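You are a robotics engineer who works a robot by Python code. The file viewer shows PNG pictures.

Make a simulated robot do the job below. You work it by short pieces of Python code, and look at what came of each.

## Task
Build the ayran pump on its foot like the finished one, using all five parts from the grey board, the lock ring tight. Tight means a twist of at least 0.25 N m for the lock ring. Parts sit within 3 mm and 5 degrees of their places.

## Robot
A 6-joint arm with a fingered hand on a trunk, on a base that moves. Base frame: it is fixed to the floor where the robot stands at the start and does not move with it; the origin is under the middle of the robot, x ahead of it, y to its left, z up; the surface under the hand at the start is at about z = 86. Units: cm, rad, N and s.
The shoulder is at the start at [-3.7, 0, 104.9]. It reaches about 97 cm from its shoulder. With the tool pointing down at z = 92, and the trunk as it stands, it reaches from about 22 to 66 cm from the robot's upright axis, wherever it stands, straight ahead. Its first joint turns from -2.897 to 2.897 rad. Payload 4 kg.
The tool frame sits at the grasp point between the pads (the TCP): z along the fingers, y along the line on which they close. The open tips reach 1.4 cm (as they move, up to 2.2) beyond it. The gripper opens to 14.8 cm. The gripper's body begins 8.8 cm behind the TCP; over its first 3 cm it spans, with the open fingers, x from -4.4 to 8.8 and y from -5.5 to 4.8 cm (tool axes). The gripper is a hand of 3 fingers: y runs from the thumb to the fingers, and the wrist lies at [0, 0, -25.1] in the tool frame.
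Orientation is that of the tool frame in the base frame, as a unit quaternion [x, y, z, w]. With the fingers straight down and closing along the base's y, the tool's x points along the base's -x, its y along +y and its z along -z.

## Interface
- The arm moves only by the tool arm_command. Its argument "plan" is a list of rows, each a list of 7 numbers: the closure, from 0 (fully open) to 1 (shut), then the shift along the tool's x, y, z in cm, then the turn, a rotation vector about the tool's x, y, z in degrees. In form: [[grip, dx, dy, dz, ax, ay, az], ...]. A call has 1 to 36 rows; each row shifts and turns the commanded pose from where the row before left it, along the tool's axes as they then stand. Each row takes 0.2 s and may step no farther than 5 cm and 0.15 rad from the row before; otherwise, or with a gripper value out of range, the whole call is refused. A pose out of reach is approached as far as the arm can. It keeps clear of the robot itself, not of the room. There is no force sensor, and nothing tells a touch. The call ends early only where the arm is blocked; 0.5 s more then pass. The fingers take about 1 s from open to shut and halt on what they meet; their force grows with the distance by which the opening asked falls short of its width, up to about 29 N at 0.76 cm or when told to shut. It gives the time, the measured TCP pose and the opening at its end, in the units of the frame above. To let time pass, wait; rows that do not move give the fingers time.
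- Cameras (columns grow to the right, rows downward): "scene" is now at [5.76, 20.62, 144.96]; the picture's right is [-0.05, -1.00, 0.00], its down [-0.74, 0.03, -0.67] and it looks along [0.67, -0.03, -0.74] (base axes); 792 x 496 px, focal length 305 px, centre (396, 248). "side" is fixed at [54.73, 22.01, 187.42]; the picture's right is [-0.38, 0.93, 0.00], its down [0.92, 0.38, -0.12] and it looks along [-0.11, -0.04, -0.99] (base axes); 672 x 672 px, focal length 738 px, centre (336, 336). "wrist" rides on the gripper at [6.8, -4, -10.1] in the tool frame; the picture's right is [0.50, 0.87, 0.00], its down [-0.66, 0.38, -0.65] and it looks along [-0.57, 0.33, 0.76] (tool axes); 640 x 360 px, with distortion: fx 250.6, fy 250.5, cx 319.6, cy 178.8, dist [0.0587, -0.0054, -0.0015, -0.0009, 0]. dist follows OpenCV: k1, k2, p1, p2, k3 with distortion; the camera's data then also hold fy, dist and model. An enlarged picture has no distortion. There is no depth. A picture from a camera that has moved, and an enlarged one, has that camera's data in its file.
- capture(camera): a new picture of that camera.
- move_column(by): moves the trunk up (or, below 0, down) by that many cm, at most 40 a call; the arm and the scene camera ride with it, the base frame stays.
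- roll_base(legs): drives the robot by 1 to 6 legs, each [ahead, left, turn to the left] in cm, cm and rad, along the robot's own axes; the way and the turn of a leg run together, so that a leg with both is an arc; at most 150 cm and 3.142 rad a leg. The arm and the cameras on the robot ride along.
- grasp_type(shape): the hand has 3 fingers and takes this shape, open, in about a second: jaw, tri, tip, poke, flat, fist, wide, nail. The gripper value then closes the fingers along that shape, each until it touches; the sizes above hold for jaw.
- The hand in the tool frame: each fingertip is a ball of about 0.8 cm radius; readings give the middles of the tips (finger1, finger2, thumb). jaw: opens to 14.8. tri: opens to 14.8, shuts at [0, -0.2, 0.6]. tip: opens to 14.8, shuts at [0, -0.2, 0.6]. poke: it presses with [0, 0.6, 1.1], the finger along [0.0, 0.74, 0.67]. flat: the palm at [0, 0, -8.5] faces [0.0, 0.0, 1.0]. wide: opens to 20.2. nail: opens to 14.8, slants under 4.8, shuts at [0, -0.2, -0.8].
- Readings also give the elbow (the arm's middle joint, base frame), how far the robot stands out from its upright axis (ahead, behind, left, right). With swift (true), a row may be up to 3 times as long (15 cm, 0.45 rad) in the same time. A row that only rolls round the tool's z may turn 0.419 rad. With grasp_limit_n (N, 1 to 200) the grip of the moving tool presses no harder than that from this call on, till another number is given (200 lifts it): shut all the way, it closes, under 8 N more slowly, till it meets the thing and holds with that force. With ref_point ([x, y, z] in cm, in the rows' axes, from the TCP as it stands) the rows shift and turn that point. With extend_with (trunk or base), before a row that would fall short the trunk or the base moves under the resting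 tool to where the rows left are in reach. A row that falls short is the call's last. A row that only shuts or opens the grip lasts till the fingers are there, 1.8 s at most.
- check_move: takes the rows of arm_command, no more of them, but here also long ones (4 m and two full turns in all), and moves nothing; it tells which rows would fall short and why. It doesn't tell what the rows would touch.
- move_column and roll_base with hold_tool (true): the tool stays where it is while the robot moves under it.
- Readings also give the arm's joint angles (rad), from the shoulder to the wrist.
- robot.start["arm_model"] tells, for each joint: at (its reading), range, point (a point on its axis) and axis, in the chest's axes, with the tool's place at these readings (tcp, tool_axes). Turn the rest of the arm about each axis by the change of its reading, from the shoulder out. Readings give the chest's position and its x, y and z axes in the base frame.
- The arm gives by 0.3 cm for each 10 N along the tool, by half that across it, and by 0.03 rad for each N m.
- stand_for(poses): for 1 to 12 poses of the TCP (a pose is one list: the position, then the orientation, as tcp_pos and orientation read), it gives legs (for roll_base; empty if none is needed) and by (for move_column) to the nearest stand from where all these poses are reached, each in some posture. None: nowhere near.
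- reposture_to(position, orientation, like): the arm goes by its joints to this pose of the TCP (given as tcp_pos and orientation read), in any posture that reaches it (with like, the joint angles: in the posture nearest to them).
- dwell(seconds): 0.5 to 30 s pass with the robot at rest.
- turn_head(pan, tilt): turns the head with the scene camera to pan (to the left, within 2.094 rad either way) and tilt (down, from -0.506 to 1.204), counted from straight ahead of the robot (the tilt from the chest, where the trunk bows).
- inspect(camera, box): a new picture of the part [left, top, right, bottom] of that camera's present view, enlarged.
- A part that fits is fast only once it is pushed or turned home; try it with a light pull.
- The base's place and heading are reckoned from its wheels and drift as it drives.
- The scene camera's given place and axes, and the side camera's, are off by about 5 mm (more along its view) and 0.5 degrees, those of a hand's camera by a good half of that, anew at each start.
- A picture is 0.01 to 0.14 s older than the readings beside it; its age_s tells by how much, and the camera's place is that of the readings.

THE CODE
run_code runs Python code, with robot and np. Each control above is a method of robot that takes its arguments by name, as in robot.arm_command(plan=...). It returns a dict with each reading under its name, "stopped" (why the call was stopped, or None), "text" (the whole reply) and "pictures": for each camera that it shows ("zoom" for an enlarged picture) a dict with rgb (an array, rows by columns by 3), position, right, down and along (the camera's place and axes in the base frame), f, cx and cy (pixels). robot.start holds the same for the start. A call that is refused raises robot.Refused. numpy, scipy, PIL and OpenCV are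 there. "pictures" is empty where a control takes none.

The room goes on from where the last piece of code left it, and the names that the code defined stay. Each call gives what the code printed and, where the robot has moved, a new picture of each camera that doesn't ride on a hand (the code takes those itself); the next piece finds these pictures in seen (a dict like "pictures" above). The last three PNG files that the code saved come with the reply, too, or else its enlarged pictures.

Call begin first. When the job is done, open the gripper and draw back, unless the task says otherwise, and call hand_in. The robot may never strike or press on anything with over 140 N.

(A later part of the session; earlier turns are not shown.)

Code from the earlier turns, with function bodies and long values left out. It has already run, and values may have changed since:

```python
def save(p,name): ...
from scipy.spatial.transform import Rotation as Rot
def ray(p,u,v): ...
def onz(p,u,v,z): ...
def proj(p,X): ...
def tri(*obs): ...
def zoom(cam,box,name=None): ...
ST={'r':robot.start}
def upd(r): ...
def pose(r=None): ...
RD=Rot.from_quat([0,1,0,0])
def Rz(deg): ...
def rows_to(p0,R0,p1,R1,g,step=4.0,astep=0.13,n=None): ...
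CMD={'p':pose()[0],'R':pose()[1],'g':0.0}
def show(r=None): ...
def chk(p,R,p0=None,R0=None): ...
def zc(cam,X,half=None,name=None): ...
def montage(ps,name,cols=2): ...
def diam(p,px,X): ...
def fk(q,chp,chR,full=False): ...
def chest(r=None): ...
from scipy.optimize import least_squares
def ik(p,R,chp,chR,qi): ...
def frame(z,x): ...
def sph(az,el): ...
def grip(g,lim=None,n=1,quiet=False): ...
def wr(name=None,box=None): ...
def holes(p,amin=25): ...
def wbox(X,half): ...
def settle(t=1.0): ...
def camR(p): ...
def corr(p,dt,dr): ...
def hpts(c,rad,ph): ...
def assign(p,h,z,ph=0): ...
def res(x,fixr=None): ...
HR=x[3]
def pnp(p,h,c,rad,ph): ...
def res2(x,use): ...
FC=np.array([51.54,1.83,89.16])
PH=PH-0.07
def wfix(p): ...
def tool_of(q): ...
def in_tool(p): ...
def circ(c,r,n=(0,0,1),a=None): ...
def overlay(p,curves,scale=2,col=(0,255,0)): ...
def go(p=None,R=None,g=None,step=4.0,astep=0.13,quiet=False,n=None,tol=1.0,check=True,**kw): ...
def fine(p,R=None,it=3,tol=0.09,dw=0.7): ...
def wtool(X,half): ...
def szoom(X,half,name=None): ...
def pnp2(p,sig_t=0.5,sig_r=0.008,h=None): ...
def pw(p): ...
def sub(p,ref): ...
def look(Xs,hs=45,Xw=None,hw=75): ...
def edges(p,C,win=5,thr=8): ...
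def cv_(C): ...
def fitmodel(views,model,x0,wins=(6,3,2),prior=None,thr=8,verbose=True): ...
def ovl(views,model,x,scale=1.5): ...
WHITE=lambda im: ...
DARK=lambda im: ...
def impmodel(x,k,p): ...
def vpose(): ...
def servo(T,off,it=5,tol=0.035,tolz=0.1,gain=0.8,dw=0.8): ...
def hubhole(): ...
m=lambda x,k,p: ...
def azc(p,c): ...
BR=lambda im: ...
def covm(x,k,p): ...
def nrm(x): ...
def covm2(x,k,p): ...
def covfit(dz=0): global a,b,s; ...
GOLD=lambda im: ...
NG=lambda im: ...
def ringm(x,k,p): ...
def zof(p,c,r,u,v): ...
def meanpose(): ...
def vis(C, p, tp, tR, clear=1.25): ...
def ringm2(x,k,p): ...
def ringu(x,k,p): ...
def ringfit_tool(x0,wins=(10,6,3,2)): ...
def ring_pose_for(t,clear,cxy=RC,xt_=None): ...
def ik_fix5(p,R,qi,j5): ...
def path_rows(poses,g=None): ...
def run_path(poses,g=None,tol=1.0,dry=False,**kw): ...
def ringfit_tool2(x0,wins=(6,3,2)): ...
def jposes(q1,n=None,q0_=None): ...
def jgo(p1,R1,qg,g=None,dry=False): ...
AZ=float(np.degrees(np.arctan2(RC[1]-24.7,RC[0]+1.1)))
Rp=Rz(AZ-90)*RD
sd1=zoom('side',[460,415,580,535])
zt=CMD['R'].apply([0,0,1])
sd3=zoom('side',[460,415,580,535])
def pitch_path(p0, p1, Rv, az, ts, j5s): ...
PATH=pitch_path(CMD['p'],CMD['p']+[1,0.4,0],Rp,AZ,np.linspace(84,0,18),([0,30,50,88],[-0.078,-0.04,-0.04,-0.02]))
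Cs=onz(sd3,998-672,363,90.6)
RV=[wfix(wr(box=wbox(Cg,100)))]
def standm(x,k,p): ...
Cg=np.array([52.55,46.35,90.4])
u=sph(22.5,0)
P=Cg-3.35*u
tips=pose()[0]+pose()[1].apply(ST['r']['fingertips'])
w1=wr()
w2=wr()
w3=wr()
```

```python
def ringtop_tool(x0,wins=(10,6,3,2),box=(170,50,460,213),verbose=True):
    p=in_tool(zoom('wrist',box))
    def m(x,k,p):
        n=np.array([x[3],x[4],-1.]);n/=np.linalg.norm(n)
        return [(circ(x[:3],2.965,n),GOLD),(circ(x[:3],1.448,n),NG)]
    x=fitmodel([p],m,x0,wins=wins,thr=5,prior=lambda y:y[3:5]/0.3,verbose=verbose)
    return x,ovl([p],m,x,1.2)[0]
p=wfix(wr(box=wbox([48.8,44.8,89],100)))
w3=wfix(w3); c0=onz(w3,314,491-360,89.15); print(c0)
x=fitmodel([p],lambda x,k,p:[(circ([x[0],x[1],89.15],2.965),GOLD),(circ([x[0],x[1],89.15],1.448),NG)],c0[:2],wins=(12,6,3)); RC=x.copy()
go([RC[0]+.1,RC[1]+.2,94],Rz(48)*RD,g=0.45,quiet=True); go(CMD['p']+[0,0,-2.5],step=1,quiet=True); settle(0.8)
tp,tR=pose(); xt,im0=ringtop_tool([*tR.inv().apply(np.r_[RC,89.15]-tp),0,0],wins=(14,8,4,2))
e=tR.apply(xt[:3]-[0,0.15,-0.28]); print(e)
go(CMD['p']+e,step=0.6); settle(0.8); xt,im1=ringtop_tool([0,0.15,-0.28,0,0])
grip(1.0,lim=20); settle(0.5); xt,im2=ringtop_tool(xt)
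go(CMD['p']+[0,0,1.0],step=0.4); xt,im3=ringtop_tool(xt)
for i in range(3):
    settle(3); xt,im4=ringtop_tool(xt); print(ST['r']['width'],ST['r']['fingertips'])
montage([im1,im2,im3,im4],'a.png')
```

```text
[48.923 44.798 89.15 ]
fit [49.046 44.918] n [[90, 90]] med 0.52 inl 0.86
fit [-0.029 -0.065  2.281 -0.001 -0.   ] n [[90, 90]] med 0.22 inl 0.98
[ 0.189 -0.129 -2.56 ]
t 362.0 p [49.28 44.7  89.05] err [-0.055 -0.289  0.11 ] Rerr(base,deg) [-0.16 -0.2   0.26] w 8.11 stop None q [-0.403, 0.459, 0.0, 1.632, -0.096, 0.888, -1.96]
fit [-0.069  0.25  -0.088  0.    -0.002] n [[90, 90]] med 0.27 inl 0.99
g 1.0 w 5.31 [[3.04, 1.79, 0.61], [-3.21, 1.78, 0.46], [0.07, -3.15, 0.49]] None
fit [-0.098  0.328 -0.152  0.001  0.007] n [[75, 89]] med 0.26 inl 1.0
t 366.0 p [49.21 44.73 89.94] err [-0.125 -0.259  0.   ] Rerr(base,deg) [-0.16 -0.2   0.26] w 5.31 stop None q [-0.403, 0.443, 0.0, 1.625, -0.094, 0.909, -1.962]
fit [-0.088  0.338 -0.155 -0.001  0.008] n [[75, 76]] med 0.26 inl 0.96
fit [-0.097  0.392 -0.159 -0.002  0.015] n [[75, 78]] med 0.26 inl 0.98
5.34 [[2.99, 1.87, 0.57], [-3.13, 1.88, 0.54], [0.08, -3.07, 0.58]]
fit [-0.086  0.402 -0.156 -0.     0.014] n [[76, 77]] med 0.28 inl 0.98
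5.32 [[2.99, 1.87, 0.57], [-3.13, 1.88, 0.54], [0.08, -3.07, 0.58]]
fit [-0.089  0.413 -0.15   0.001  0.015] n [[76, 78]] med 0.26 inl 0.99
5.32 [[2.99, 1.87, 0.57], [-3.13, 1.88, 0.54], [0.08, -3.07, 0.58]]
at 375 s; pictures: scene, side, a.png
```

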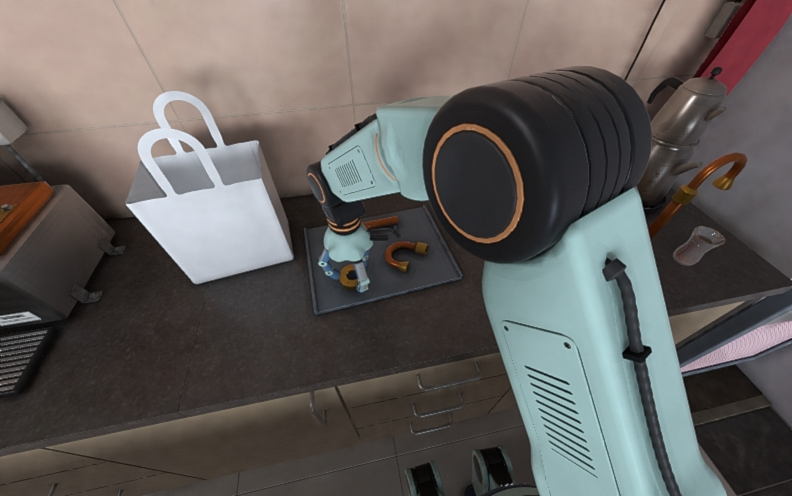

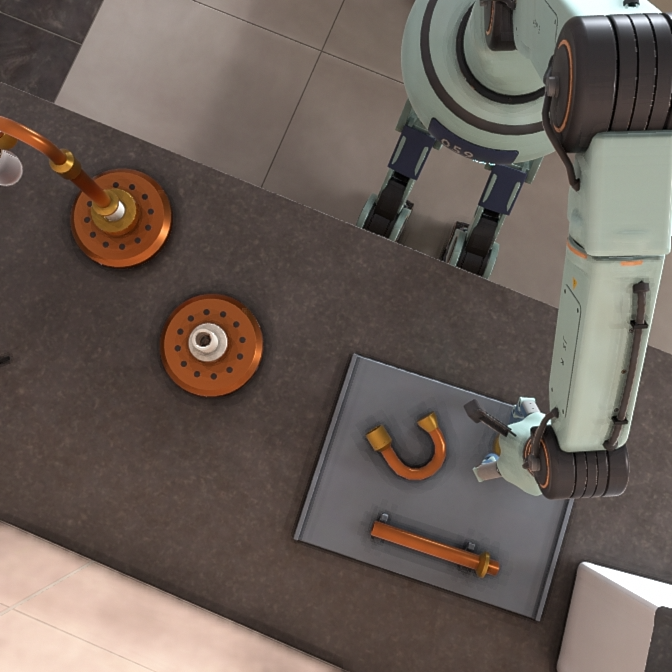

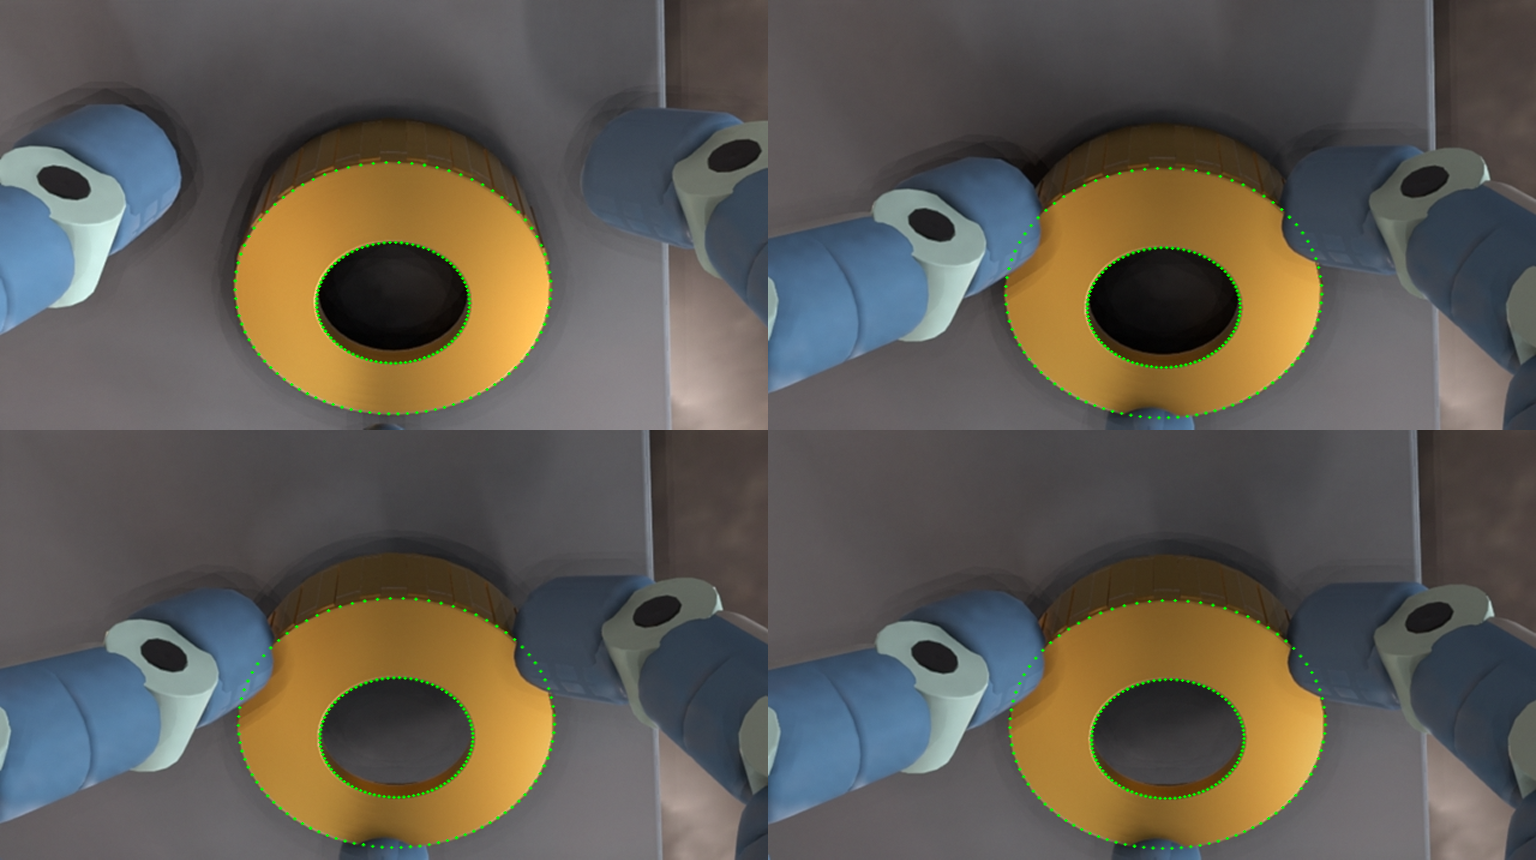

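```python
go([42,41,90.3],step=1.5); xt,im=ringtop_tool(xt)
assert ST['r']['width']>5 and xt[2]<0
go([42,17,90.3],step=1.5); xt,im=ringtop_tool(xt)
assert ST['r']['width']>5 and xt[2]<0
go([48,14,90.3],step=1.5); xt,im=ringtop_tool(xt)
go([48,14,98],step=1.2); xt,im=ringtop_tool(xt)
assert ST['r']['width']>5 and xt[2]<0
montage([im],'a.png',1)
```

```text
t 376.6 p [41.82 40.64 90.47] err [-0.18 -0.36  0.17] Rerr(base,deg) [-0.12 -0.3   0.26] w 5.23 stop None q [-0.386, 0.255, 0.0, 1.941, -0.101, 0.78, -1.965]
fit [-0.083  0.409 -0.127  0.004  0.003] n [[76, 90]] med 0.27 inl 0.98
t 380.2 p [42.14 16.65 90.4 ] err [ 0.14 -0.35  0.1 ] Rerr(base,deg) [ 0.05 -0.1   0.26] w 5.15 stop None q [0.188, 0.208, 0.0, 2.009, 0.047, 0.749, -2.635]
fit [-0.081  0.402 -0.127  0.003  0.003] n [[75, 90]] med 0.26 inl 0.99
t 381.7 p [48.08 13.88 90.3 ] err [ 0.08 -0.12  0.  ] Rerr(base,deg) [-0.1  -0.05  0.26] w 5.15 stop None q [0.222, 0.346, 0.0, 1.773, 0.049, 0.846, -2.669]
fit [-0.079  0.402 -0.128  0.004  0.001] n [[74, 90]] med 0.26 inl 0.99
t 383.5 p [48.15 13.73 98.03] err [ 0.15 -0.27  0.03] Rerr(base,deg) [-0.16 -0.2   0.26] w 5.15 stop None q [0.23, 0.241, 0.0, 1.693, 0.044, 1.03, -2.665]
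fit [-0.074  0.398 -0.129  0.003  0.004] n [[69, 84]] med 0.25 inl 0.99
at 384 s; pictures: scene, side, a.png
```

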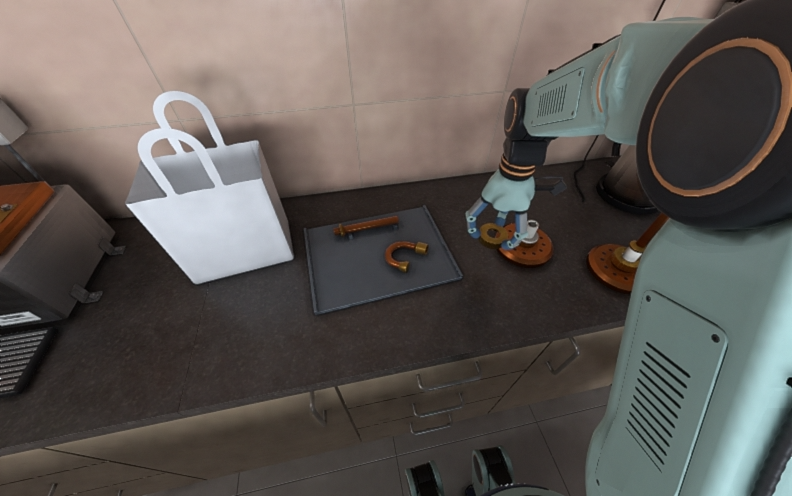

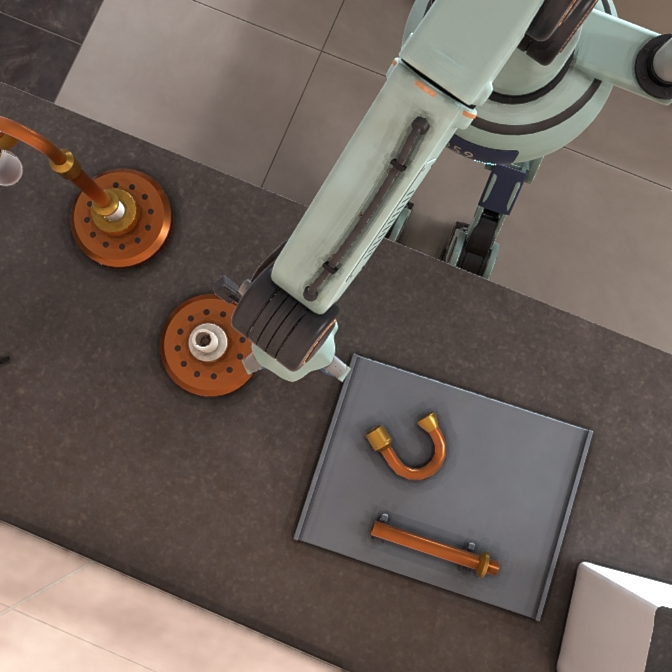

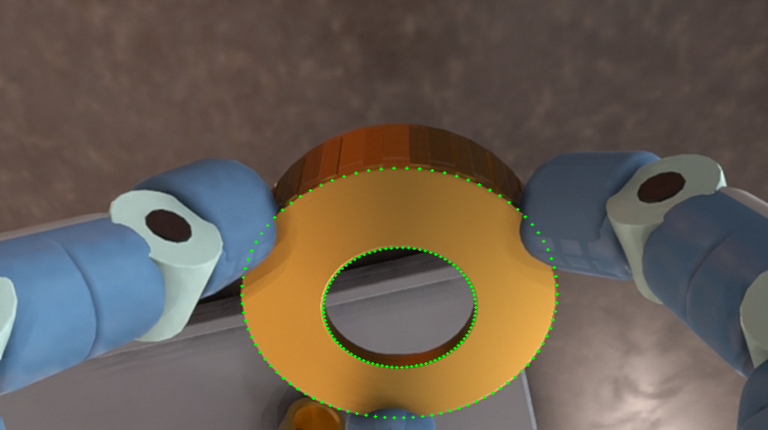

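```python
tR=CMD['R']; P=np.r_[FC[:2],98]-np.r_[tR.apply(xt[:3])[:2],0]
go(P+[0.05,0.25,0],step=1.5); go(CMD['p']+[0,0,-1],step=0.5); upd(robot.turn_head(pan=-0.7,tilt=0.75)); settle()
xt,im=ringtop_tool(xt); assert xt[2]<0
a,b,s=look([51.5,1.8,93.5],hs=50,Xw=[51.5,1.8,96.8],hw=110)
tp,tR=tool_of(b); print(tp,len(holes(b)),len(holes(s)))
def ringm2(x,k,p):
    n=nrm(x); c=x[:3]; az=azc(p,c)
    o=[(circ(c,2.965,n),GOLD),(circ(c,1.448,n),NG)]
    if k==1: o=[circ(c,2.965,n),circ(c,1.448,n)]
    return o
x0=[*(tp+tR.apply(xt[:3])),0,0]; print(x0)
x=fitmodel([a,s],ringm2,x0,wins=(4,3,2),prior=lambda y:np.r_[y[3:5]/0.05])
montage(ovl([a,s],ringm2,x)+[b],'a.png',2)
```

```text
t 385.8 p [51.99  1.65 98.12] err [ 0.153 -0.109  0.12 ] Rerr(base,deg) [-0.1  -0.05  0.26] w 5.18 stop None q [0.435, 0.447, 0.0, 1.365, 0.08, 1.164, -2.876]
t 386.6 p [51.97  1.59 97.01] err [ 0.133 -0.169  0.01 ] Rerr(base,deg) [-0.16 -0.2   0.26] w 5.18 stop None q [0.433, 0.454, 0.0, 1.386, 0.08, 1.136, -2.876]
fit [-0.083  0.4   -0.119  0.006 -0.001] n [[64, 64]] med 0.26 inl 0.99
PNP err 19.775321757037446 10
[51.918  1.634 96.996] 6 10
[np.float64(51.674649573197925), np.float64(1.9625924451186845), np.float64(97.11250703869182), 0, 0]
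fit [51.677  1.984 97.083 -0.007 -0.004] n [[59, 57], [25, 18]] med 0.37 inl 0.88
at 389 s; pictures: scene, side
```

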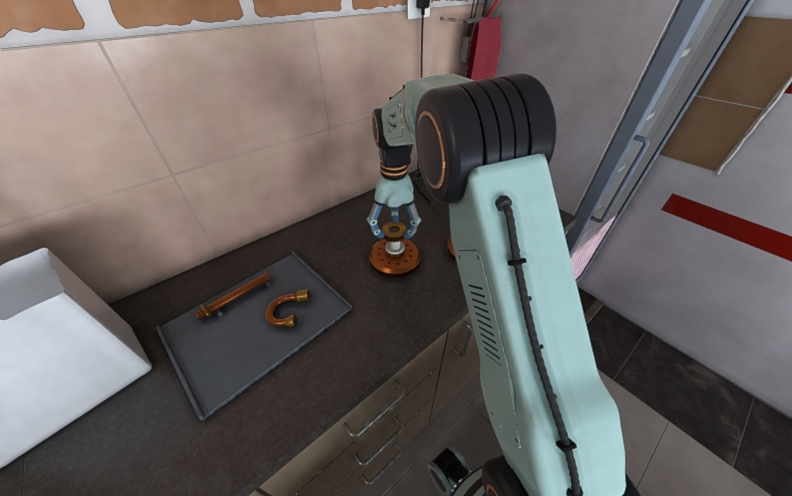

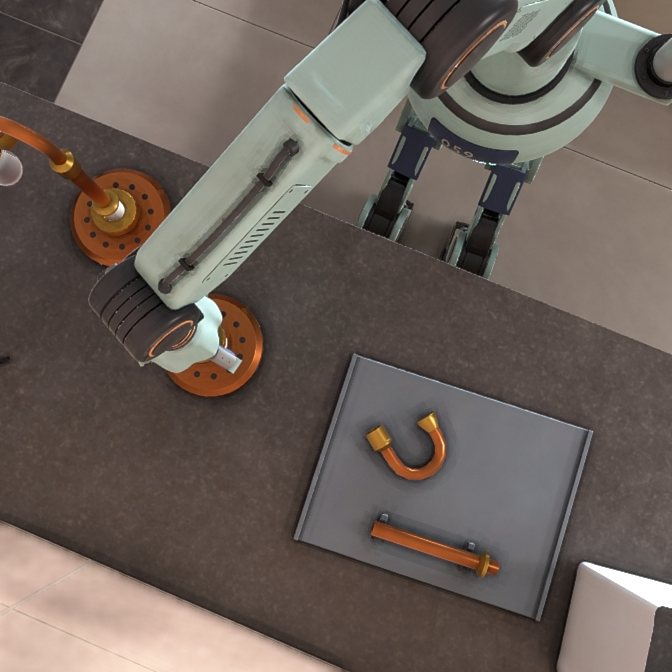

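```python
def pnp2(p,sig_t=0.5,sig_r=0.008,h=None):
    h=holes(p) if h is None else h
    P=hpts(FC,HR,PH); G=np.array([onz(p,u+.5,v+.5,FC[2]) for u,v,_ in h])[:,:2]
    best=None
    for g in G:
        for Q in P[:,:2]:
            d=Q-g
            if np.linalg.norm(d)>1.6: continue
            D=np.linalg.norm((G+d)[:,None]-P[None,:,:2],axis=2); sc=(np.clip(0.35-D.min(1),0,1)).sum()
            if best is None or sc>best[0]: best=(sc,D.min(1)<0.35,D.argmin(1))
    h=h[best[1]];a=best[2][best[1]]
    f=lambda y:np.r_[(proj(corr(p,y[:3],y[3:]),P[a])-h[:,:2]-.5).ravel()/0.12,y[:3]/sig_t,y[3:]/sig_r]
    s=least_squares(f,np.zeros(6),loss='soft_l1',f_scale=2); e=np.sqrt(np.mean(s.fun[:-6]**2))*.12
    if e>0.4 or len(h)<4: print('PNP err',e,len(h))
    return corr(p,s.x[:3],s.x[3:])
a,b,s=look([51.5,1.8,93.5],hs=50,Xw=[51.5,1.8,96.8],hw=110)
tp,tR=tool_of(b)
x0=[*(tp+tR.apply(xt[:3])),0,0]; print(np.array(x0))
x=fitmodel([a,s],ringm2,x0,wins=(4,3,2),prior=lambda y:np.r_[y[3:5]/0.05])
montage(ovl([a,s],ringm2,x,1.2)+[b],'a.png',2)
```

```text
[51.675  1.964 97.113  0.     0.   ]
fit [51.678  1.971 97.105 -0.004  0.   ] n [[59, 57], [75, 90]] med 0.25 inl 0.98
at 389 s; pictures: a.png
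```

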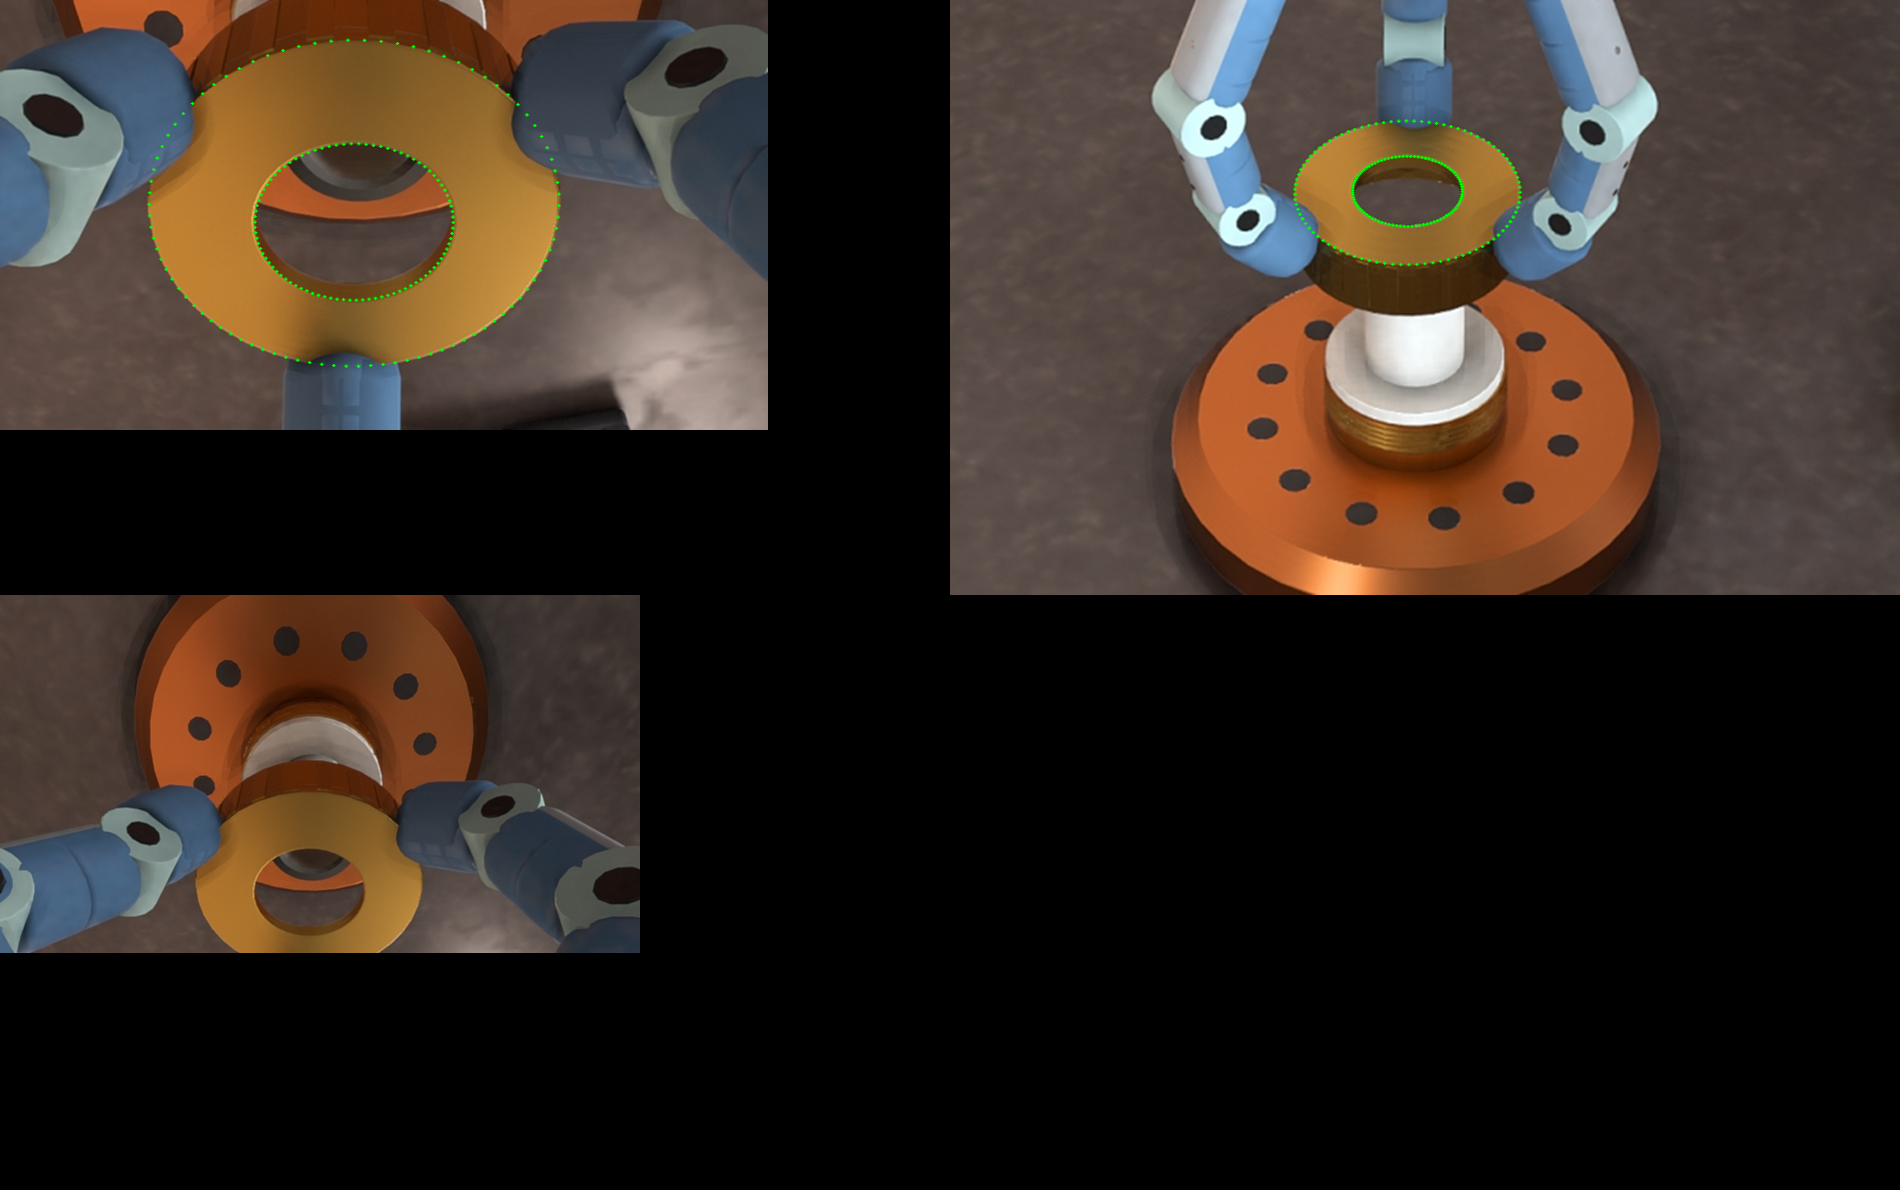

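```python
OFF=tR.inv().apply(x[:3]-tp); print(OFF)
servo([51.55,1.86,95.6],OFF,it=4,tol=0.04)
def ringstate(verbose=True):
    global xt
    xt,im=ringtop_tool(xt,wins=(5,3,2),verbose=False); tp,tR=vpose(); X=tp+tR.apply(xt[:3]); n=tR.apply([xt[3],xt[4],-1])
    if verbose: print('ring',X,'tilt',np.degrees(n[:2]).round(1),'inhand',xt[:3],'cmd z',CMD['p'][2].round(2),'w',ST['r']['width'])
    return X
for dz in [-0.5,-0.5,-0.6,-0.7]:
    go(CMD['p']+[0,0,dz],step=0.25,quiet=True,check=False); settle(0.6); X=ringstate()
    if xt[2]<OFF[2]-0.12: print('slip');break
a,b,s=look([51.5,1.8,92],hs=45,Xw=[51.5,1.8,93],hw=110)
montage([a,s],'a.png',2)
```

```text
[-0.091  0.402 -0.112]
  at [51.677  1.972 97.104] e [-0.127 -0.112 -1.504] cmd [51.837  1.759 97.   ]
  at [51.557  1.802 95.605] e [-0.007  0.058 -0.005] cmd [51.71   1.647 95.496]
  at [51.627  1.863 95.665] e [-0.077 -0.003 -0.065] cmd [51.705  1.693 95.491]
  at [51.57   1.792 95.608] e [-0.02   0.068 -0.008] cmd [51.643  1.69  95.44 ]
  at [51.516  1.85  95.626] e [ 0.034  0.01  -0.026] cmd [51.627  1.745 95.434]
ring [51.503  1.845 95.101] tilt [-0.3 -0.1] inhand [-0.075  0.392 -0.117] cmd z 94.93 w 5.18
ring [51.507  1.82  94.603] tilt [-0.2  0.3] inhand [-0.061  0.388 -0.136] cmd z 94.43 w 5.18
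ring [51.476  1.886 94.   ] tilt [-0.1  0.2] inhand [-0.063  0.382 -0.128] cmd z 93.83 w 5.18
ring [51.547  1.837 93.282] tilt [-0.6 -0.5] inhand [-0.094  0.407 -0.081] cmd z 93.13 w 5.18
at 401 s; pictures: scene, side, a.png
```

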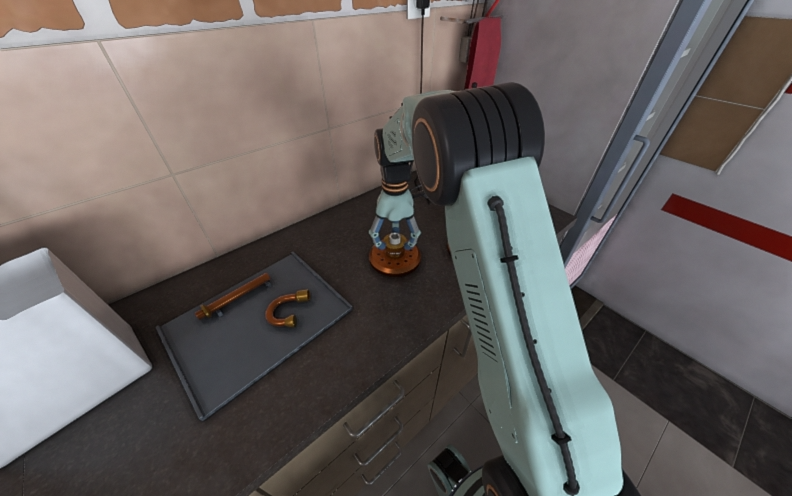

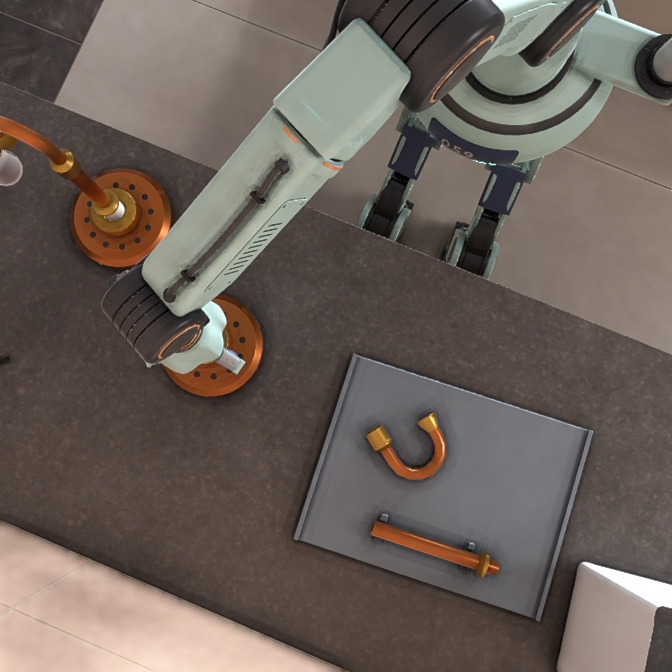

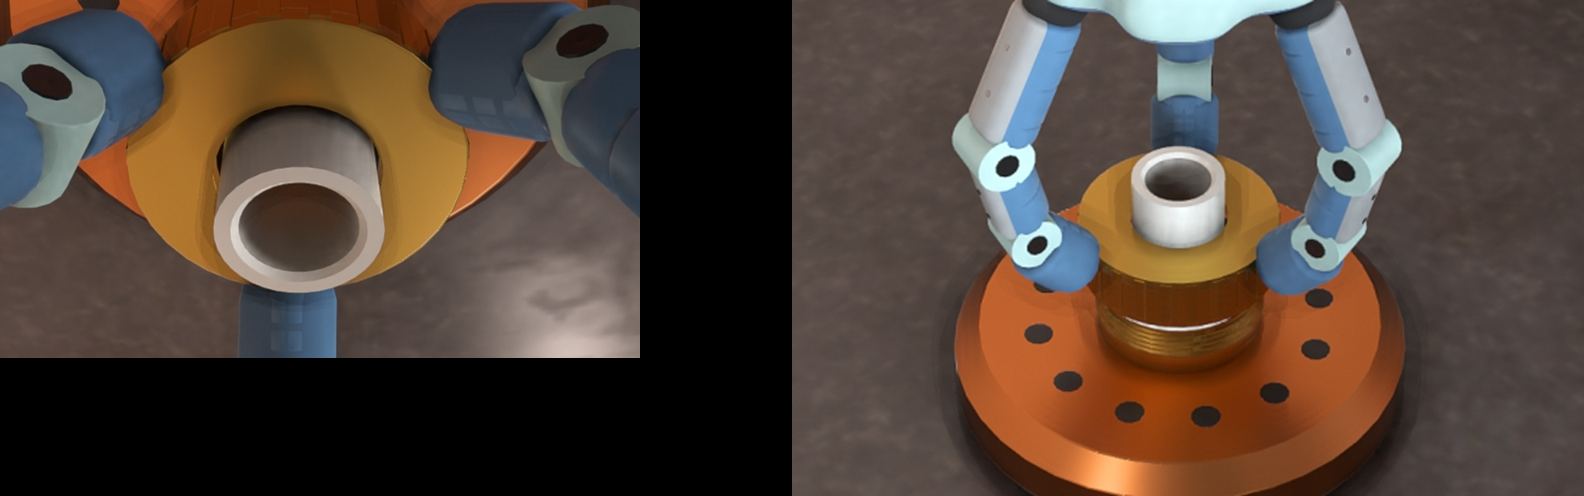

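```python
def ringm3(x,k,p):
    n=nrm(x); c=x[:3]; az=azc(p,c)
    if k==0: return [(circ(c,2.965,n,a=az+np.arange(-135,136,3)),GOLD),(circ(c,1.448,n,a=az+np.arange(-70,71,4)),NG)]
    return [(circ(c,2.965,n,a=az+np.arange(-140,141,3)),GOLD),(circ(c,1.448,n,a=az+np.arange(-70,71,4)),NG)]
def ringmeas(x0=None,verbose=True):
    global a,b,s,XRG
    a,b,s=look([51.5,1.8,92],hs=45,Xw=[51.5,1.8,92.3],hw=115)
    tp,tR=tool_of(b)
    x0=np.r_[tp+tR.apply(OFF),0,0] if x0 is None else x0
    XRG=fitmodel([a,s],ringm3,x0,wins=(6,3,2),prior=lambda y:np.r_[y[3:5]/0.03],thr=4,verbose=False)
    if verbose: print('ring',XRG[:3],'tilt',np.degrees(XRG[3:5]).round(1),'inhand',tR.inv().apply(XRG[:3]-tp),'tcp-cmd',(tp-CMD['p']).round(2),'w',ST['r']['width'])
    return XRG
zprev=ringmeas()[2]
for i in range(7):
    go(CMD['p']+[0,0,-0.2],step=0.2,quiet=True,check=False); settle(0.6); z=ringmeas()[2]
    if z-CMD['p'][2]>0.15+0.2: break
montage(ovl([a,s],ringm3,XRG,1.2),'a.png',2)
```

```text
ring [51.551  1.837 93.281] tilt [-0.3 -0.2] inhand [-0.097  0.405 -0.079] tcp-cmd [ 0.16 -0.25  0.07] w 5.18
ring [51.487  1.901 93.134] tilt [-0.3 -0.2] inhand [-0.095  0.399 -0.081] tcp-cmd [ 0.1  -0.18  0.12] w 5.18
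ring [51.503  1.895 92.907] tilt [-0.4 -0.1] inhand [-0.094  0.399 -0.086] tcp-cmd [ 0.11 -0.19  0.09] w 5.18
ring [51.514  1.892 92.758] tilt [-0.2 -0.1] inhand [-0.094  0.399 -0.083] tcp-cmd [ 0.12 -0.19  0.14] w 5.18
ring [51.477  1.9   92.509] tilt [-0.2 -0.1] inhand [-0.096  0.392 -0.075] tcp-cmd [ 0.08 -0.18  0.1 ] w 5.22
ring [51.488  1.89  92.358] tilt [-0.2  0.4] inhand [-0.092  0.388 -0.075] tcp-cmd [ 0.09 -0.18  0.15] w 5.22
ring [51.533  1.854 92.215] tilt [-0.2  0.7] inhand [-0.068  0.376 -0.088] tcp-cmd [ 0.14 -0.19  0.2 ] w 5.22
ring [51.53   1.841 92.103] tilt [ 0.4 -0.2] inhand [-0.077  0.389 -0.118] tcp-cmd [ 0.14 -0.22  0.25] w 5.22
at 409 s; pictures: scene, side, a.png
```

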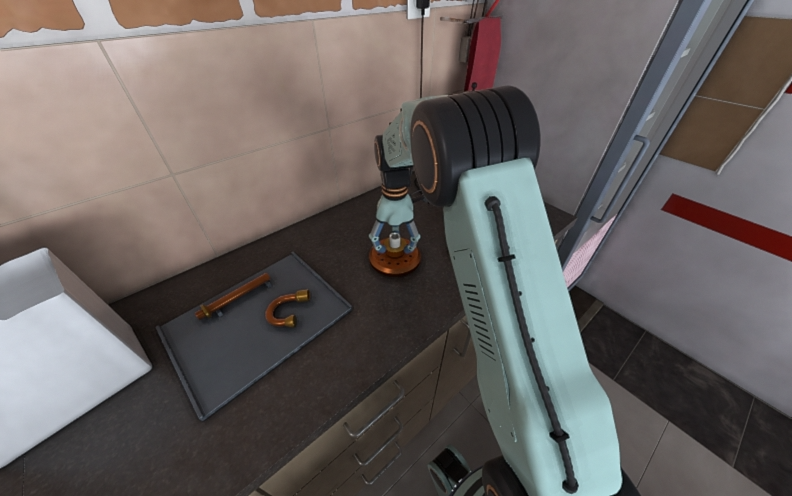

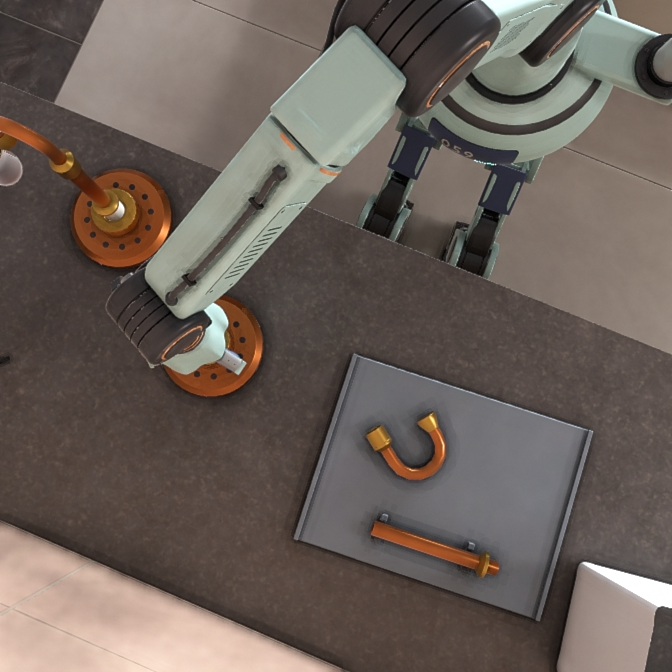

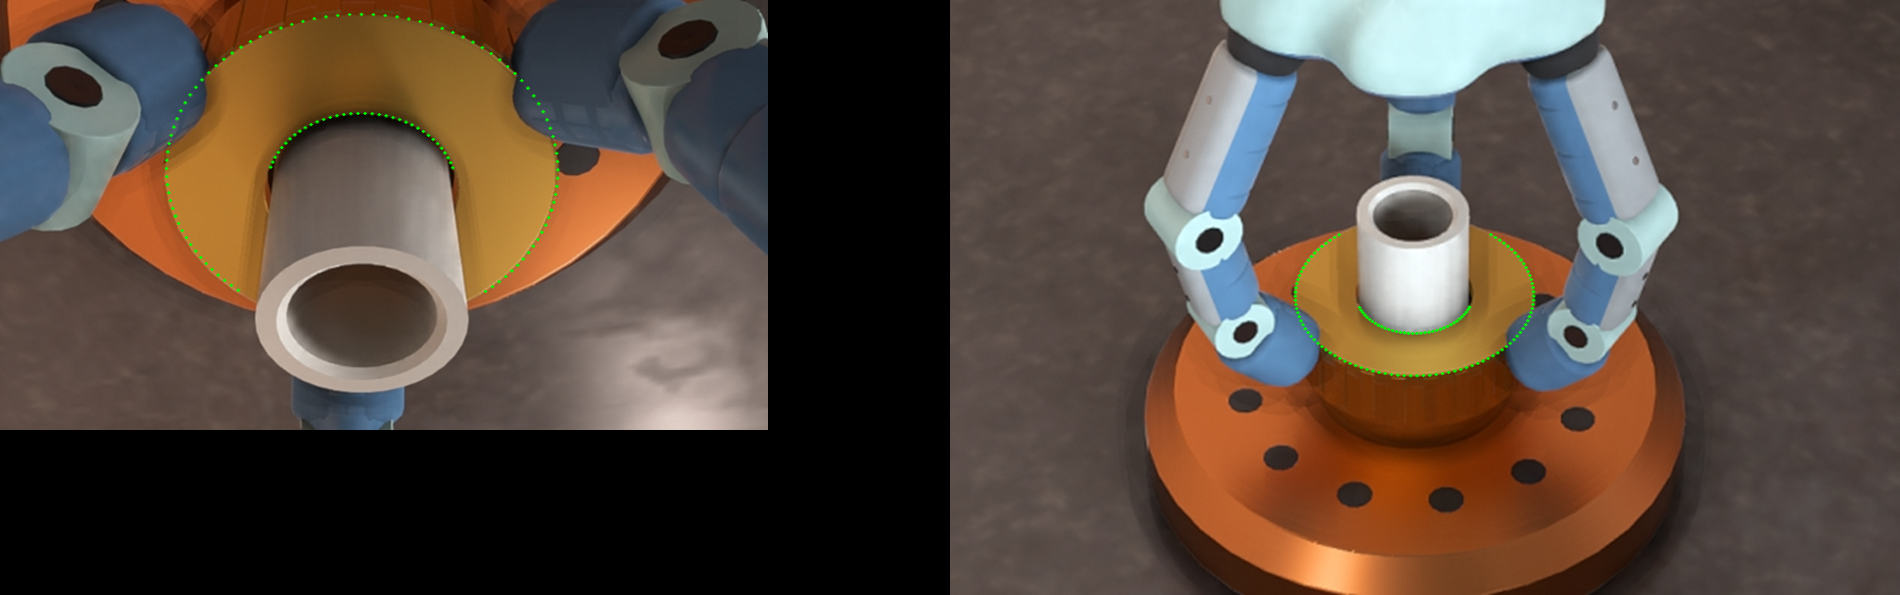

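```python
def footraw():
    p=szoom([51.5,1.8,90.5],45); h=holes(p); G=np.array([onz(p,u+.5,v+.5,89.45) for u,v,_ in h])[:,:2]
    G=G[np.abs(np.linalg.norm(G-FOOT0[:2],axis=1)-HR)<1.0]
    def f(y):
        d=G-y[:2]; ang=np.degrees(np.arctan2(d[:,1],d[:,0]))-y[2]
        return np.r_[np.linalg.norm(d,axis=1)-HR,np.radians((ang+15)%30-15)*HR]
    return least_squares(f,FOOT0,loss='soft_l1',f_scale=0.05).x
FOOT0=np.array([51.5,1.9,0.]); FOOT0=footraw(); print(FOOT0)
YAW=48.0; TURN=0.0
def twist(d,dz=0,rate=6.0):
    global YAW,TURN
    off=np.r_[OFF[:2],0]; C=CMD['p']+CMD['R'].apply(off); n=int(np.ceil(abs(d)/rate)); P=[]
    for i in range(1,n+1):
        R=Rz(YAW-d*i/n)*RD; P.append((C-R.apply(off)+[0,0,dz*i/n],R))
    rows=path_rows(P); r=upd(robot.arm_command(plan=rows)); YAW-=d; TURN+=d
    CMD.update(p=P[-1][0],R=P[-1][1])
    if r['stopped'] or (pose()[1]*CMD['R'].inv()).magnitude()>0.06: print(r['text']); raise RuntimeError('twist short')
def report():
    settle(0.6); print('turn',TURN,'yaw err',np.degrees((pose()[1]*CMD['R'].inv()).as_rotvec()).round(2),'j7',ST['r']['joint angles'][6],'foot',(footraw()-FOOT0).round(2)); return ringmeas()
for i in range(4):
    twist(25); X=report()
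montage(ovl([a,s],ringm3,XRG,1.2),'a.png',2)
```

```text
[51.729  2.177 -0.122]
turn 25.0 yaw err [-0.25  0.07  0.43] j7 -2.45 foot [-0.    0.01  0.08]
ring [51.527  1.834 92.099] tilt [0.3 0.3] inhand [-0.042  0.334 -0.15 ] tcp-cmd [ 0.16 -0.17  0.22] w 5.26
turn 50.0 yaw err [-0.35 -0.11  0.28] j7 -2.014 foot [-0.01 -0.01 -0.08]
PNP err 0.0287639441483762 3
PNP err 0.4771871444401096 9
ring [51.543  1.836 92.083] tilt [0.2 0.3] inhand [-0.084  0.335 -0.129] tcp-cmd [ 0.17 -0.18  0.22] w 5.26
turn 75.0 yaw err [-0.22  0.05  0.29] j7 -1.581 foot [-0.02 -0.   -0.01]
ring [51.561  1.818 92.035] tilt [ 0.3 -0.1] inhand [-0.128  0.355 -0.104] tcp-cmd [ 0.16 -0.21  0.2 ] w 5.23
turn 100.0 yaw err [0.15 0.05 0.2 ] j7 -1.143 foot [-0.01 -0.   -0.01]
ring [51.547  1.832 92.04 ] tilt [0.3 0.1] inhand [-0.103  0.353 -0.122] tcp-cmd [ 0.19 -0.21  0.18] w 5.28
at 417 s; pictures: scene, side, a.png
```

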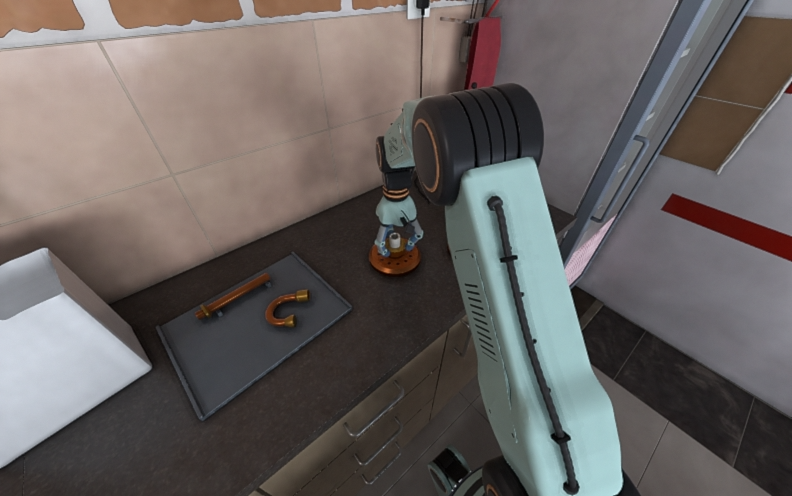

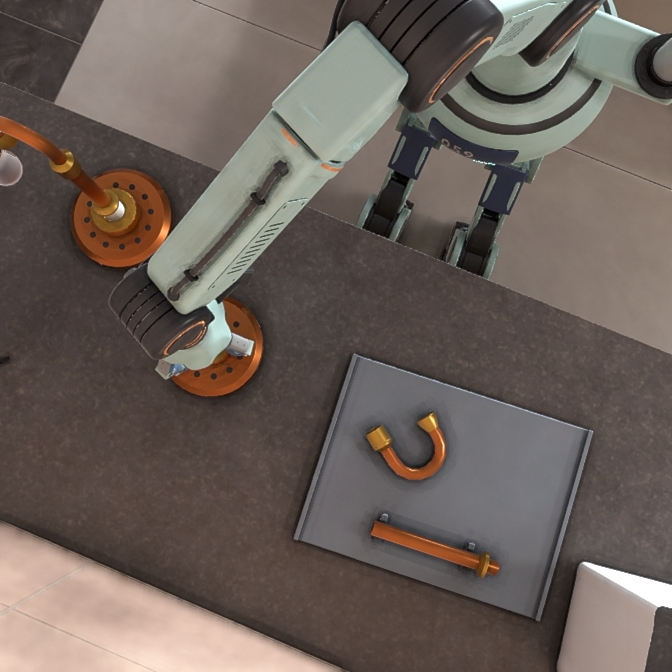

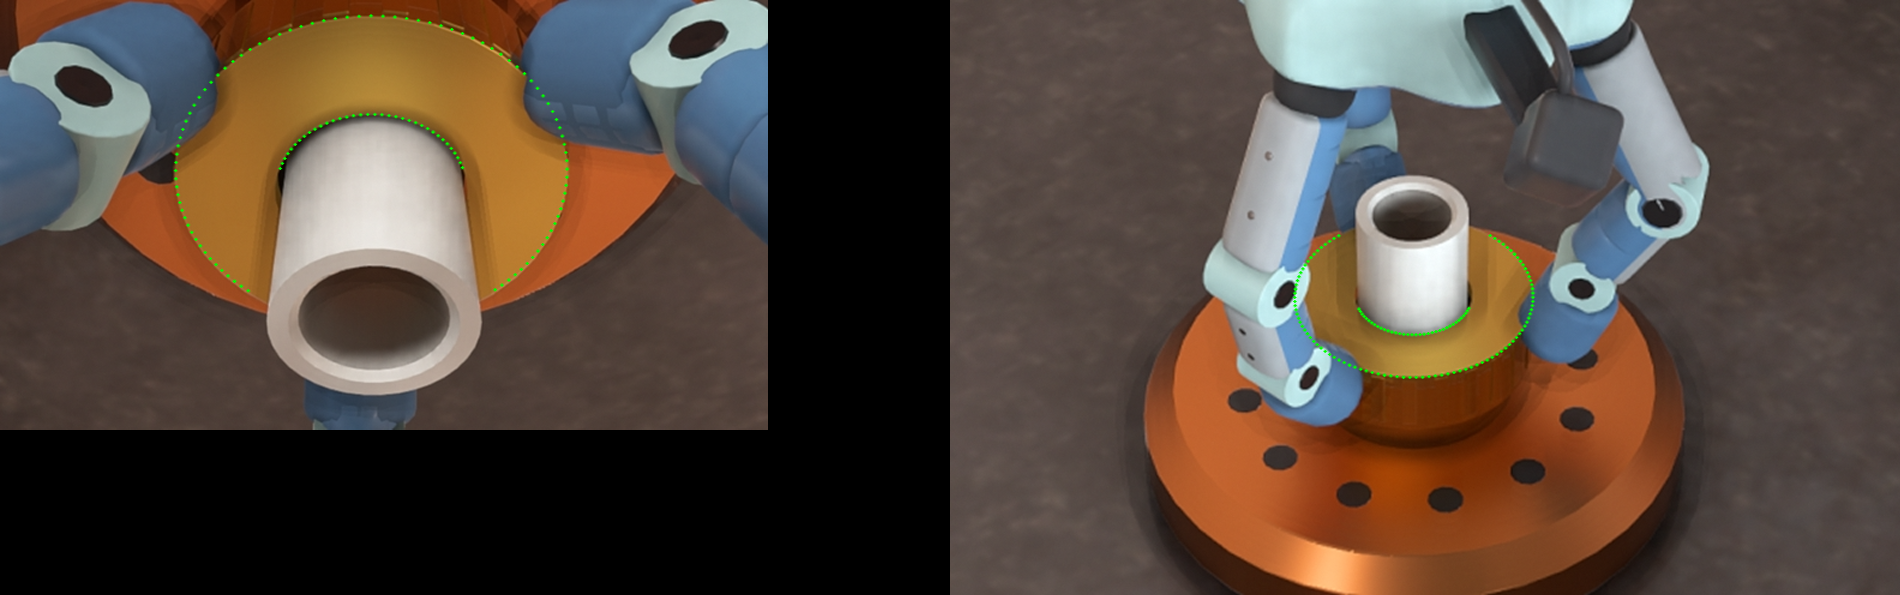

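```python
for i in range(7):
    twist(32,dz=-0.015); X=report()
    if abs(footraw()-FOOT0)[2]>3: break
montage(ovl([a,s],ringm3,XRG,1.2),'a.png',2)
```

```text
turn 132.0 yaw err [-0.01  0.16  0.32] j7 -0.585 foot [-0.01  0.    0.04]
ring [51.538  1.828 92.012] tilt [ 0.4 -0.4] inhand [-0.109  0.345 -0.115] tcp-cmd [ 0.2  -0.23  0.18] w 5.28
turn 164.0 yaw err [-0.13 -0.22  0.27] j7 -0.019 foot [-0.01 -0.01 -0.09]
PNP err 0.4505287888008801 9
ring [51.537  1.815 91.98 ] tilt [-0.1 -0.3] inhand [-0.142  0.403 -0.109] tcp-cmd [ 0.17 -0.22  0.17] w 5.29
turn 196.0 yaw err [-0.08 -0.14  0.16] j7 0.55 foot [-0.01  0.01 -0.02]
PNP err 0.1262016667422231 3
ring [51.547  1.827 91.995] tilt [-0.  -0.2] inhand [-0.156  0.439 -0.099] tcp-cmd [ 0.19 -0.19  0.21] w 5.29
turn 228.0 yaw err [-0.11  0.23  0.46] j7 1.105 foot [-0.    0.   -0.04]
PNP err 0.02162589738991394 3
ring [51.544  1.83  91.989] tilt [-0.3 -0. ] inhand [-0.135  0.485 -0.096] tcp-cmd [ 0.19 -0.17  0.22] w 5.17
turn 260.0 yaw err [0.06 0.22 0.31] j7 1.665 foot [-0.    0.01  0.07]
PNP err 0.06423523392019025 3
ring [51.516  1.834 91.961] tilt [ 0.4 -0.5] inhand [-0.155  0.508 -0.081] tcp-cmd [ 0.24 -0.19  0.22] w 5.14
turn 292.0 yaw err [-0.1   0.06  0.24] j7 2.22 foot [-0.01  0.   -0.08]
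PNP err 0.03523687676581631 3
PNP err 0.4958764567665386 9
ring [51.523  1.843 91.95 ] tilt [ 0.4 -0.3] inhand [-0.127  0.506 -0.088] tcp-cmd [ 0.24 -0.22  0.22] w 5.14
turn 324.0 yaw err [ 0.   -0.    0.41] j7 2.773 foot [ 0.    0.   -0.01]
PNP err 0.05155713349735916 3
ring [51.544  1.84  91.922] tilt [0.1 0.4] inhand [-0.078  0.465 -0.051] tcp-cmd [ 0.22 -0.23  0.24] w 5.21
at 432 s; pictures: scene, side, a.png
```

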